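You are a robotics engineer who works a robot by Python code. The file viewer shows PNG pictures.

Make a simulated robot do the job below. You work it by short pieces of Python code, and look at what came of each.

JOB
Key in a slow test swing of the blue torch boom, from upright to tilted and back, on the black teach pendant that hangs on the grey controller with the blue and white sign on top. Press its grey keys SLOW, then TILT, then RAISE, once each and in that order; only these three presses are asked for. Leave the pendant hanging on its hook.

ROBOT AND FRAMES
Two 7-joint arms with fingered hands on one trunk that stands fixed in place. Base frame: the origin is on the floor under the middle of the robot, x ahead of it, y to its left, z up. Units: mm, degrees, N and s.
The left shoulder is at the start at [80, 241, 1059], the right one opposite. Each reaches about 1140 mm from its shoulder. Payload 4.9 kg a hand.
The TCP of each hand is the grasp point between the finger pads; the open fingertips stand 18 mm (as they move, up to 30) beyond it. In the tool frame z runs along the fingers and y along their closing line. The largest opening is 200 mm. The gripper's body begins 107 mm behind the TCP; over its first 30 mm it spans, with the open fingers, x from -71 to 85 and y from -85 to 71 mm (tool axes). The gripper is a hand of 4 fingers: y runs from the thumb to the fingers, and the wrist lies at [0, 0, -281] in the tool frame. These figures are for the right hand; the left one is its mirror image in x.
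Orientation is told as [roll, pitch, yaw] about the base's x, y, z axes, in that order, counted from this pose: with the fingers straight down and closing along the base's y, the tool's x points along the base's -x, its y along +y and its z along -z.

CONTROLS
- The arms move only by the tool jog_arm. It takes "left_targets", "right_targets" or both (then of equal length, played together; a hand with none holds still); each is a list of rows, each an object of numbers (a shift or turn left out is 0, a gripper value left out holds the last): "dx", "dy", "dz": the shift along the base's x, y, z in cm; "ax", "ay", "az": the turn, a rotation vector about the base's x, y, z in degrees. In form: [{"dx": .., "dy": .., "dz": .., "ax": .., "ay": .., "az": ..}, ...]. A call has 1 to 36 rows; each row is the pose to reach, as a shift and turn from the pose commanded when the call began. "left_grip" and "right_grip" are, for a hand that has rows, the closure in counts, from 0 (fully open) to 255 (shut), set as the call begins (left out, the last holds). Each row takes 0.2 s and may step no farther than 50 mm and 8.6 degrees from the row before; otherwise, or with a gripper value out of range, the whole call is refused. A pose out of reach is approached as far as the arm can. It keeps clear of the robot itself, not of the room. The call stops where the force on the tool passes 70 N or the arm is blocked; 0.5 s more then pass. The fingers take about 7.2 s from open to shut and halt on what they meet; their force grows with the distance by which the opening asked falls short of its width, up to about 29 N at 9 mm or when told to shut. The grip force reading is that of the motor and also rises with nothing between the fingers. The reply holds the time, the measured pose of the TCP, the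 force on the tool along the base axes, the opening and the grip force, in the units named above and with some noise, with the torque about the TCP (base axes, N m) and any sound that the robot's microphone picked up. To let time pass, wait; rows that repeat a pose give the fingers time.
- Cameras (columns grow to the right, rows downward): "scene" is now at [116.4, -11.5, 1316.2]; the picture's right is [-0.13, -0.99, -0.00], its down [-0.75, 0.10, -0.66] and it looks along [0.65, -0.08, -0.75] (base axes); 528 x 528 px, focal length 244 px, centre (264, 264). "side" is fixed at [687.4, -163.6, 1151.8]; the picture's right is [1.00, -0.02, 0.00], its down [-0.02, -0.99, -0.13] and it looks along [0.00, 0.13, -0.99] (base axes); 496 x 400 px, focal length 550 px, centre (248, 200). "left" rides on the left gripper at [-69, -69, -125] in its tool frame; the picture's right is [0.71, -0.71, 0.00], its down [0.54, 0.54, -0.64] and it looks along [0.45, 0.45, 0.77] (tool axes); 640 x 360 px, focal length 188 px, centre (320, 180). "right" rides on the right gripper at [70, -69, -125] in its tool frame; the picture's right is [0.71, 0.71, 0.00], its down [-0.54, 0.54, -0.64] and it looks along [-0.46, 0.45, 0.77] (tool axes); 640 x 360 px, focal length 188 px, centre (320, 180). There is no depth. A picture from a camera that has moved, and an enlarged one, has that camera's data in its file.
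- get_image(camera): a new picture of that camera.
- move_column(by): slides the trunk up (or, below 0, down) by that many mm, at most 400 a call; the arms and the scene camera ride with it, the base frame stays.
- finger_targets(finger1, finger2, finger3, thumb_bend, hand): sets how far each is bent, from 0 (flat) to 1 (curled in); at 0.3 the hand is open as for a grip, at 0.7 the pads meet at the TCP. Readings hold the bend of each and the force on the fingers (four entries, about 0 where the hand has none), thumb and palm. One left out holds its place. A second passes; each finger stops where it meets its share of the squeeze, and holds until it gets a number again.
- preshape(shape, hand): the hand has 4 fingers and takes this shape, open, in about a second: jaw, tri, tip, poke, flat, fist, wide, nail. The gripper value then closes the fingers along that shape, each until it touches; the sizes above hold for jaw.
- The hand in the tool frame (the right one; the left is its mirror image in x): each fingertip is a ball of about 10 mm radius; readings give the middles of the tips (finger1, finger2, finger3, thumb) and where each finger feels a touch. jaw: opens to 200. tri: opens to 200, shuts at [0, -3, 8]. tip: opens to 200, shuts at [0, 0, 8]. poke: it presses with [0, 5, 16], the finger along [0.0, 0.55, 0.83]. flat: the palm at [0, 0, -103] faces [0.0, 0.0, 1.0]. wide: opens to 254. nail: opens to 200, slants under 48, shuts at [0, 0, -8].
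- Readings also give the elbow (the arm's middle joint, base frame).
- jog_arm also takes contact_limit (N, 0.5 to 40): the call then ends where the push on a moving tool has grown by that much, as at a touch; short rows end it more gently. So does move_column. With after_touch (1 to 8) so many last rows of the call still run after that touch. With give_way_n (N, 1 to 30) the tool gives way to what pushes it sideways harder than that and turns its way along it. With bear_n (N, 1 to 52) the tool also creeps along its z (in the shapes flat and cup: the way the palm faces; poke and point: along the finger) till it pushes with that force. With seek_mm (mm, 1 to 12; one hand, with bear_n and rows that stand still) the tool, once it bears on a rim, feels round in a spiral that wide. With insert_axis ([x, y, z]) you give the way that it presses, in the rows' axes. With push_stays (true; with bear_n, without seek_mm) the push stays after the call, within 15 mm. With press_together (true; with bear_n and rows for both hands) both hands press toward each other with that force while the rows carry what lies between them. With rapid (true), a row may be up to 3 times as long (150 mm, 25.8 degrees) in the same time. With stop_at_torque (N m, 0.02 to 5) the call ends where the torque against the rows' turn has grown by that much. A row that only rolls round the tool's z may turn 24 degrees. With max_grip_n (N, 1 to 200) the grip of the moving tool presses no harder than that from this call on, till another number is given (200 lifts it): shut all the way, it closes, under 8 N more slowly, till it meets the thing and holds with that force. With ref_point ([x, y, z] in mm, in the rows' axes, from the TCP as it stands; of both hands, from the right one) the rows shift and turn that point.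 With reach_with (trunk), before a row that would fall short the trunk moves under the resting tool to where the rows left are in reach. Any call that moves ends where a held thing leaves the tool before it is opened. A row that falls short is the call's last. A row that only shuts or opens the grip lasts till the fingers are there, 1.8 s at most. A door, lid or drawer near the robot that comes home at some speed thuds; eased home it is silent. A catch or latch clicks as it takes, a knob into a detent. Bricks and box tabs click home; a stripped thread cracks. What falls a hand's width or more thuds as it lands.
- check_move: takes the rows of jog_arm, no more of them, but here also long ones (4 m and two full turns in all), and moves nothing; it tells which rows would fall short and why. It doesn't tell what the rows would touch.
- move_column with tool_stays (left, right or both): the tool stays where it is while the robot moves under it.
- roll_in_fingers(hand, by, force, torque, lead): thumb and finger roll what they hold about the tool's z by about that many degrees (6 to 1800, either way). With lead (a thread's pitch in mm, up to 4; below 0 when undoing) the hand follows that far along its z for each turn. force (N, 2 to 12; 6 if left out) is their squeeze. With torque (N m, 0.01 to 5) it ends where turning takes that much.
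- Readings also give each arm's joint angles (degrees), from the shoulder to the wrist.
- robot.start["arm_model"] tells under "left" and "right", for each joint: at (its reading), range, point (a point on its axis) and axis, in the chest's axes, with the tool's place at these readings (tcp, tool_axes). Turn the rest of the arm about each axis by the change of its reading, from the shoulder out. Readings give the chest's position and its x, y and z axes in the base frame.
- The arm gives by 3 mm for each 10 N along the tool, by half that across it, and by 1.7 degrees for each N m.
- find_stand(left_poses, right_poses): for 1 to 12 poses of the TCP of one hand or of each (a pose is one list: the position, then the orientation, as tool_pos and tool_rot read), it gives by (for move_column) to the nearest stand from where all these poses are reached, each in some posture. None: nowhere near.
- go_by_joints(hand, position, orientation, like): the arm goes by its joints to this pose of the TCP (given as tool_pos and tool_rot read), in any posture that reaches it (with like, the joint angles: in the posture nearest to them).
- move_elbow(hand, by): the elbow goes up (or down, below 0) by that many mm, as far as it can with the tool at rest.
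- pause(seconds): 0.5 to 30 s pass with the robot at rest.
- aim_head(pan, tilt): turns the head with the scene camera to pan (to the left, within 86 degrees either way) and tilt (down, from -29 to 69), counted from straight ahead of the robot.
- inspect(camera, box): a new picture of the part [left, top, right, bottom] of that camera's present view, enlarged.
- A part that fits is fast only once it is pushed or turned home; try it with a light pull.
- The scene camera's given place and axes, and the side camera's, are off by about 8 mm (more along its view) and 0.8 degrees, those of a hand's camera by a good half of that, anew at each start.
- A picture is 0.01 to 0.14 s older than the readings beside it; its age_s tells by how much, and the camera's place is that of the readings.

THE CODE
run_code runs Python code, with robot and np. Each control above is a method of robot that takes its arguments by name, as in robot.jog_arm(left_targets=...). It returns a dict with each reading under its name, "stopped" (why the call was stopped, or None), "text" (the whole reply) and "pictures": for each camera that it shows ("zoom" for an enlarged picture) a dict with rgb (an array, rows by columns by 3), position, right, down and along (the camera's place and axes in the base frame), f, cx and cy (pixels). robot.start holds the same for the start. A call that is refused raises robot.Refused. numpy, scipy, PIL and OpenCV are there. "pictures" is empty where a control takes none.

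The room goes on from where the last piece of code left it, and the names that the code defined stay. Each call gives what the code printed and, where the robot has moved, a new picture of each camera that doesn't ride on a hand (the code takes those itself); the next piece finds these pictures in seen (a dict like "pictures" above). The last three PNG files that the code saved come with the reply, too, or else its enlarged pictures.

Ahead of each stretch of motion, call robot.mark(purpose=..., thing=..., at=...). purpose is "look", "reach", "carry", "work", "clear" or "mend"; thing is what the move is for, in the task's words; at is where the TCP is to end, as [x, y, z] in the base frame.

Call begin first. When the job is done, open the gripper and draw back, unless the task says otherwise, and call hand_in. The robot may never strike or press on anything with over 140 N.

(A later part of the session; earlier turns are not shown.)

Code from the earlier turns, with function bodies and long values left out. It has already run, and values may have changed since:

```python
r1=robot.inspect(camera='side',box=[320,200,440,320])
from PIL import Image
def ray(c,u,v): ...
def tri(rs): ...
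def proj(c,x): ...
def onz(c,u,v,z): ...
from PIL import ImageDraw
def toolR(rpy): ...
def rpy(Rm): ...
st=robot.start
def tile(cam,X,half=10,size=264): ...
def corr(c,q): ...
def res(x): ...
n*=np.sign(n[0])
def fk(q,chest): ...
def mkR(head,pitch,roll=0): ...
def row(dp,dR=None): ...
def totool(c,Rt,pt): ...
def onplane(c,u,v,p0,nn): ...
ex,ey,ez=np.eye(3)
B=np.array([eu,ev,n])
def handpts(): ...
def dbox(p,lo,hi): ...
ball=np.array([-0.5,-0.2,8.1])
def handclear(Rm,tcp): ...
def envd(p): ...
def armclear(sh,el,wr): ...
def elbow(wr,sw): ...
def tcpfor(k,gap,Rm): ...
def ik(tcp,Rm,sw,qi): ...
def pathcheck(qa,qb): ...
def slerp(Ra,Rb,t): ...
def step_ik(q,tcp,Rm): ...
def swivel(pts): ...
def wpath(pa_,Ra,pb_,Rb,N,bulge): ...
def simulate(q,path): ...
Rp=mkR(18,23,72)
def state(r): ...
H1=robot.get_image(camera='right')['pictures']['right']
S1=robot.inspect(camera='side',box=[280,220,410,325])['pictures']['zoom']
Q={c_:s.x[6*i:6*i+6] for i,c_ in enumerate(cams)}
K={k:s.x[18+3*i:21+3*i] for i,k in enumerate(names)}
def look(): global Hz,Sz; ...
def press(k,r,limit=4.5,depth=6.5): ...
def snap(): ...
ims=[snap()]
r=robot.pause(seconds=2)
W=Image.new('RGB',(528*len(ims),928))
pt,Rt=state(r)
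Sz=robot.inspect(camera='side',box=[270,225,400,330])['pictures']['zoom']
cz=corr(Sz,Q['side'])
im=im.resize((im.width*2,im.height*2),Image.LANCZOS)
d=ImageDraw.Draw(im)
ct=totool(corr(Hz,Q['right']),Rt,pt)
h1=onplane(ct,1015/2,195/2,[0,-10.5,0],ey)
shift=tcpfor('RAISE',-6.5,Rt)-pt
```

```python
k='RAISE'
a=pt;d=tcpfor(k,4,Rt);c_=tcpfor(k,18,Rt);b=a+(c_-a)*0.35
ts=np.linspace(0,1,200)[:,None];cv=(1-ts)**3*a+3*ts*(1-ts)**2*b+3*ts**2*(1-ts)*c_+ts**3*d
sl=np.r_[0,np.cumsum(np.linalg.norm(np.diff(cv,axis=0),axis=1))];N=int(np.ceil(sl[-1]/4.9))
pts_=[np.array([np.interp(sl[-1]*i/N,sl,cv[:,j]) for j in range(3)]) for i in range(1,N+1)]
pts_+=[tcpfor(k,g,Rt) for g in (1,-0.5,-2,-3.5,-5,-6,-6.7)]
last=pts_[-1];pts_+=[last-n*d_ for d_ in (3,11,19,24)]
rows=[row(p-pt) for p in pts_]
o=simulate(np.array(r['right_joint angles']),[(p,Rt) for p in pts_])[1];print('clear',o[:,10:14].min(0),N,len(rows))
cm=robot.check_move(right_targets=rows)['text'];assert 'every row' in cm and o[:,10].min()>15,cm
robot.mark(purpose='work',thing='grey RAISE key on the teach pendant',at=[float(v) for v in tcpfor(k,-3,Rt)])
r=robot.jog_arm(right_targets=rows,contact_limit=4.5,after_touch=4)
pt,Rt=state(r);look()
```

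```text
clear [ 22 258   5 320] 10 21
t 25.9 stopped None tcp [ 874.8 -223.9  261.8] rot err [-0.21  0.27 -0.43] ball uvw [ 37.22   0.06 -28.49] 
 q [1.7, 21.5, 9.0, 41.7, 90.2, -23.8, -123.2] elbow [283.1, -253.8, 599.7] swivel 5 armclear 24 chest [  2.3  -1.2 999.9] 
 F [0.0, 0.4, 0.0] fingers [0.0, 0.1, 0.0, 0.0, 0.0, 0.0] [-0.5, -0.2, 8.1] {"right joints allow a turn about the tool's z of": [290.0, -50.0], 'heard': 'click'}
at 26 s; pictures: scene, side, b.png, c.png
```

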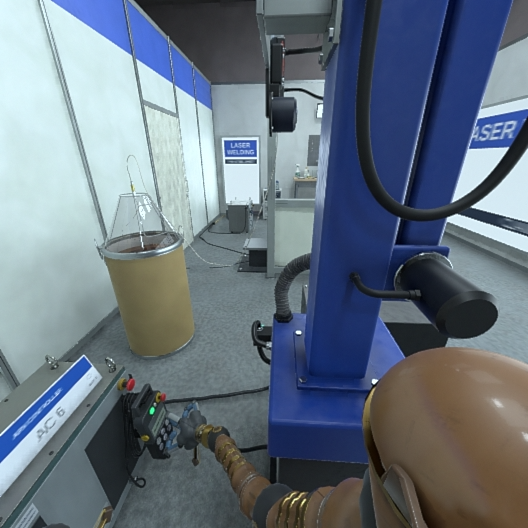

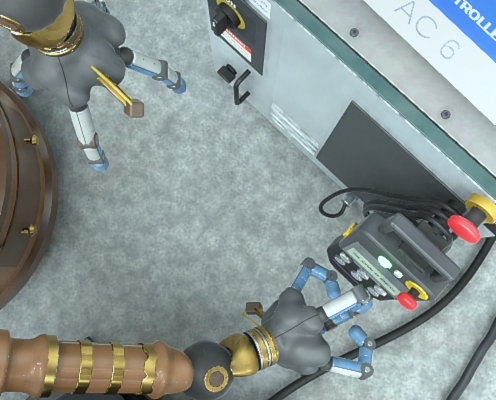

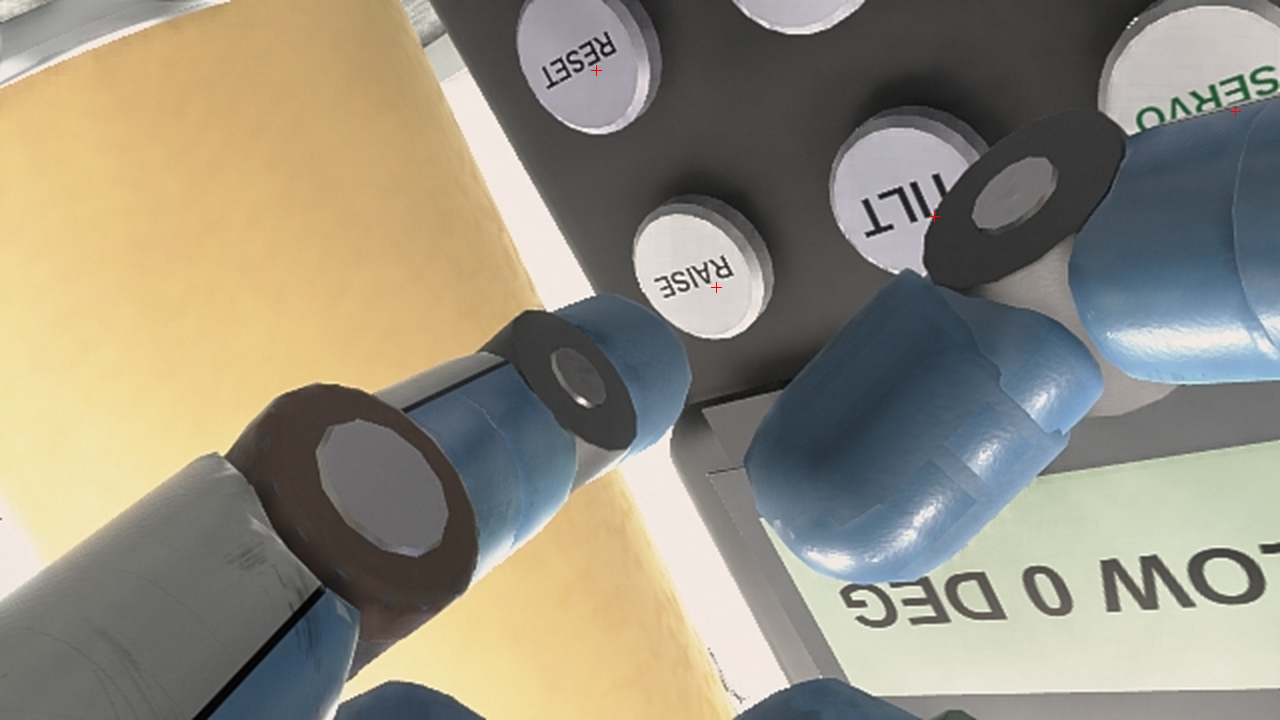

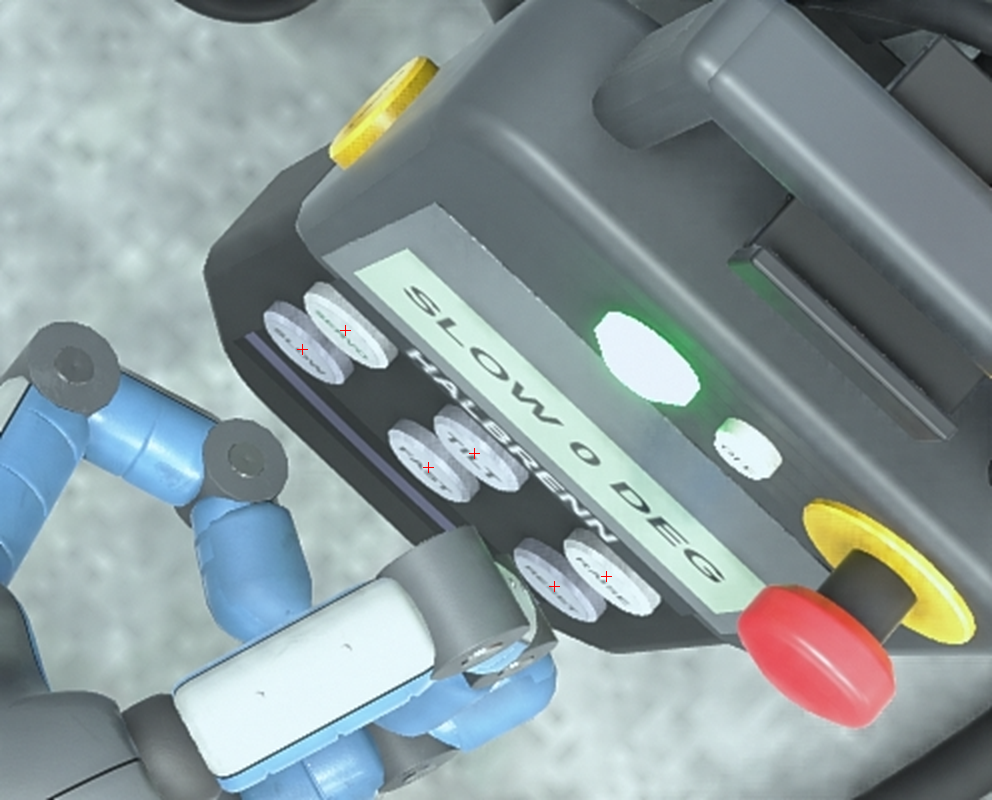

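```python
cz=corr(Sz,Q['side']);c1=corr(S1,Q['side'])
off=Rt@(ball-np.array([h1[0],10.5,h1[2]]))
for nm,cam,uv,ztcp,k,trav in (('pre SLOW',c1,(42,259),231.4,'SLOW',45.8),('post SLOW',cz,(-19,231),222.0,'SLOW',16),('post TILT',cz,(116,333),263.0,'TILT',24),('post RAISE',cz,(246,460),261.8,'RAISE',24)):
    X=onz(cam,uv[0]/2,uv[1]/2,ztcp+5)+off;e=B@(X-K[k]);print(nm,e,'peak depth',round(e[2]+10+trav,1))
Re=mkR(16,38,62)
we=np.array([490,-235,430.]);pe=we+Re@[0,0,281]
path=wpath(pt,Rt,pe,Re,13,[0,0,0])
qe,o=simulate(np.array(r['right_joint angles']),path);print(o)
print([ (B@(p+Rm@ball-K['TILT'])).round() for p,Rm in path[:6]],[round(handclear(Rm,p)[1]) for p,Rm in path])
rows=[row(p-pt,Rm@Rt.T) for p,Rm in path];print(robot.check_move(right_targets=rows)['text'])
tips=np.array(st['right_fingertips'])@Re.T+pe;print(tips,envd(tips),(tips-K['TILT'])@B.T)
```

```text
pre SLOW [ -2.5    2.7  -48.57] peak depth 7.2
post SLOW [  2.57  -3.29 -22.24] peak depth 3.8
post TILT [ -1.37   1.12 -27.31] peak depth 6.7
post RAISE [ -1.24   0.13 -27.85] peak depth 6.2
[[ 869 -222  261  624 -299  375  276 -254  597    4   28  255   33  346    2   21    8   43   88  -23 -121]
 [ 860 -219  261  616 -295  378  262 -253  590    3   34  251   36  337    2   19    6   46   83  -22 -115]
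 [ 847 -215  260  606 -291  382  245 -252  583    2   43  247   40  325    2   16    5   50   77  -22 -108]
 [ 833 -210  260  594 -285  387  226 -250  576    1   47  241   46  312    2   14    4   55   69  -22 -100]
 [ 817 -205  259  581 -278  393  207 -248  569    1   50  234   52  297    2   11    3   59   61  -22  -92]
 [ 799 -200  258  567 -272  398  187 -246  564    1   53  227   58  281    1    9    3   64   53  -23  -85]
 [ 781 -194  258  552 -265  404  168 -244  560    1   57  220   65  265    0    6    4   68   46  -24  -78]
 [ 764 -190  257  538 -258  410  150 -243  556    0   61  213   74  250   -1    4    4   71   40  -25  -73]
 [ 747 -185  257  525 -252  416  134 -243  554    0   65  206   85  236   -2    2    3   75   35  -26  -68]
 [ 732 -181  257  513 -246  420  120 -242  553    0   68  200   96  224   -3    0    3   77   31  -27  -64]
 [ 719 -178  257  503 -241  425  108 -243  552    0   72  195  106  214   -3   -2    3   80   28  -28  -62]
 [ 709 -175  257  495 -237  428   99 -243  551    0   74  191  115  207   -3   -3    2   81   25  -29  -59]
 [ 703 -174  257  490 -235  430   94 -243  551    0   76  188  120  202   -3   -4    2   82   24  -30  -58]]
[array([ 32.,  -1., -31.]), array([ 23.,  -2., -35.]), array([ 11.,  -3., -41.]), array([ -2.,  -5., -48.]), array([-18.,  -7., -56.]), array([-34.,  -9., -64.])] [45, 53, 64, 77, 92, 108, 125, 142, 158, 171, 180, 187, 191]
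every row is in reach
right fingertips at the last pose, as now bent (base frame): [[655.0, -158.0, 268.0], [687.0, -163.0, 304.0], [692.0, -211.0, 294.0], [709.0, -173.0, 252.0]]
[[ 651.4   -88.38  211.7 ]
 [ 751.03 -106.82  328.43]
 [ 766.1  -256.56  292.19]
 [ 666.64 -238.15  175.67]] [379.02 436.43 341.2  283.9 ] [[-220.47  -56.03  -89.38]
 [-137.2    67.42  -48.02]
 [ -20.75   19.34 -138.08]
 [-103.86 -103.89 -179.36]]
at 26 s; pictures: scene, side
```

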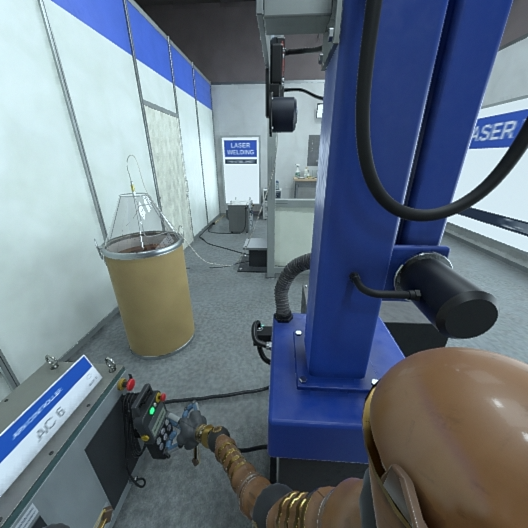

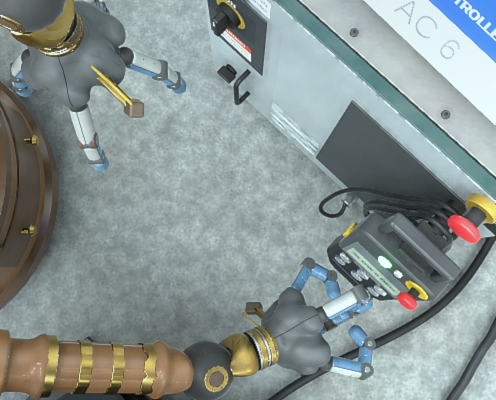

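```python
Re=mkR(12,45,62)
we=np.array([470,-235,450.]);pe=we+Re@[0,0,281]
path=wpath(pt,Rt,pe,Re,13,[0,0,0])
qe,o=simulate(np.array(r['right_joint angles']),path);print(o[:,10:14].min(0))
rows=[row(p-pt,Rm@Rt.T) for p,Rm in path];cm=robot.check_move(right_targets=rows)['text']
tips=np.array(st['right_fingertips'])@Re.T+pe;print((tips-K['TILT'])@B.T)
assert 'every row' in cm and o[:,10:14].min()>22 and ((tips-K['TILT'])@n).max()<-70
robot.mark(purpose='clear',thing='teach pendant',at=[float(v) for v in pe])
r=robot.jog_arm(right_targets=rows);state(r)
assert r['stopped'] is None
r=robot.preshape(shape='jaw',hand='right');print(r['text'])
za_=robot.inspect(camera='side',box=[320,200,440,320])['pictures']['zoom']
Image.fromarray(np.hstack([r1['pictures']['zoom']['rgb'],za_['rgb']])).save('a.png')
```

```text
[ 28 161  34 194]
[[-234.79  -63.35 -127.64]
 [-140.3    49.02  -79.41]
 [ -33.1     2.92 -181.23]
 [-127.42 -109.25 -229.38]]
t 29.0 stopped None tcp [ 665.6 -194.5  252.2] rot err [-13.68  18.88  -0.15] ball uvw [-132.01  -29.18 -154.14] 
 q [-3.0, -7.0, 1.9, 88.7, 13.0, -37.7, -46.0] elbow [68.0, -240.9, 550.4] swivel 0 armclear 75 chest [  1.4  -1.  999.9] 
 F [0.0, -0.6, 0.7] fingers [0.0, 0.0, 0.1, 0.1, 0.0, 0.1] [-0.5, -0.2, 8.1] {"right joints allow a turn about the tool's z of": [230.0, -130.0]}
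time: 29.9
left_tool_pos: [486.4, 101.1, 401.8]
left_tool_rot: [0.0, 0.1, 0.0]
left_contact_force: [-0.5, -0.8, 0.2]
left_wrist_torque: [0.0, 0.01, -0.01]
left_grip_width: 200.1
left_gripper_force: 0.1
left_shape: jaw
left_bend: [0.3, 0.3, 0.3, 0.3]
left_finger forces: [0.1, 0.1, 0.0, 0.0, 0.0, 0.0]
left_fingertips: [[-110.0, -0.1, 7.7], [-0.1, 110.1, 7.2], [110.6, -0.3, 7.8], [0.1, -109.8, 8.0]]
left_joint angles: [-17.9, -0.8, -1.2, 115.0, -0.1, -114.2, 109.1]
left_elbow: [110.7, 230.4, 553.1]
right_tool_pos: [665.8, -194.4, 252.4]
right_tool_rot: [41.6, -19.4, -57.3]
right_contact_force: [-0.1, -0.1, -0.4]
right_wrist_torque: [0.02, -0.01, 0.0]
right_grip_width: 192.9
right_gripper_force: 0.0
right_shape: jaw
right_bend: [0.3, 0.3, 0.31, 0.32]
right_finger forces: [0.0, 0.0, 0.1, 0.1, 0.0, 0.0]
right_fingertips: [[109.2, 0.1, 9.0], [0.7, 108.0, 8.0], [-108.0, -0.5, 9.1], [-0.2, -106.4, 10.3]]
right_joint angles: [-3.0, -6.9, 1.9, 88.7, 13.0, -37.7, -46.0]
right_elbow: [68.0, -240.9, 550.4]
trunk travel left (down, up): [-18.0, 822.0]
chest position: [1.3, -1.3, 1000.0]
chest axes: [[1.0, 0.0, -0.0024], [0.0, 1.0, 0.0003], [0.0024, -0.0003, 1.0]]
head pan, tilt: [-41.9, 24.0]
at 30 s; pictures: scene, side, a.png
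```

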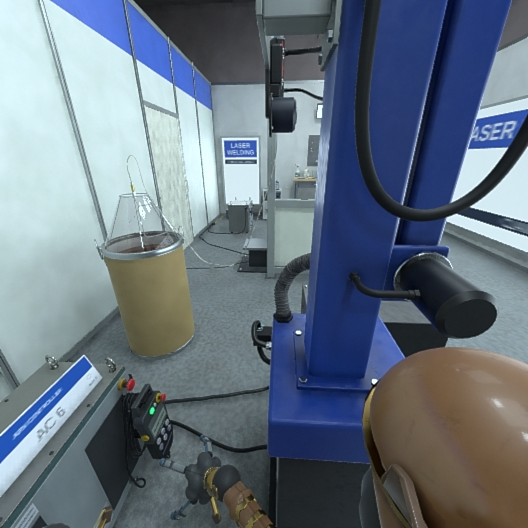

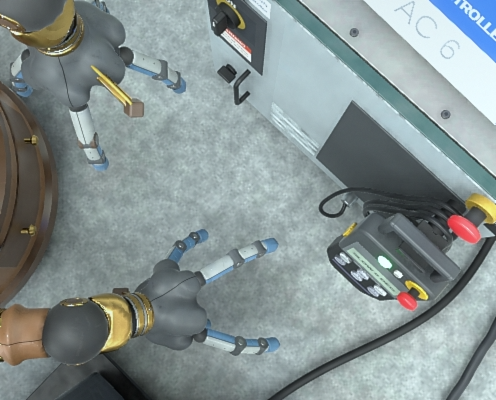

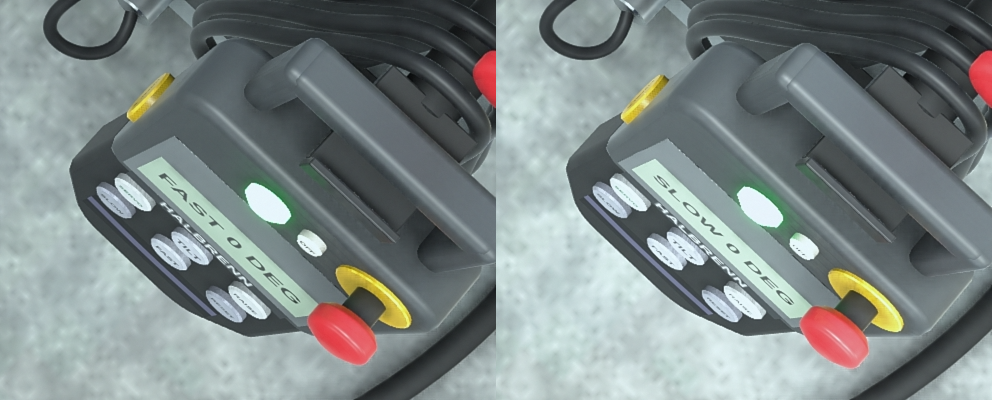

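Request:
hand_in()

```text
Handed in.
```

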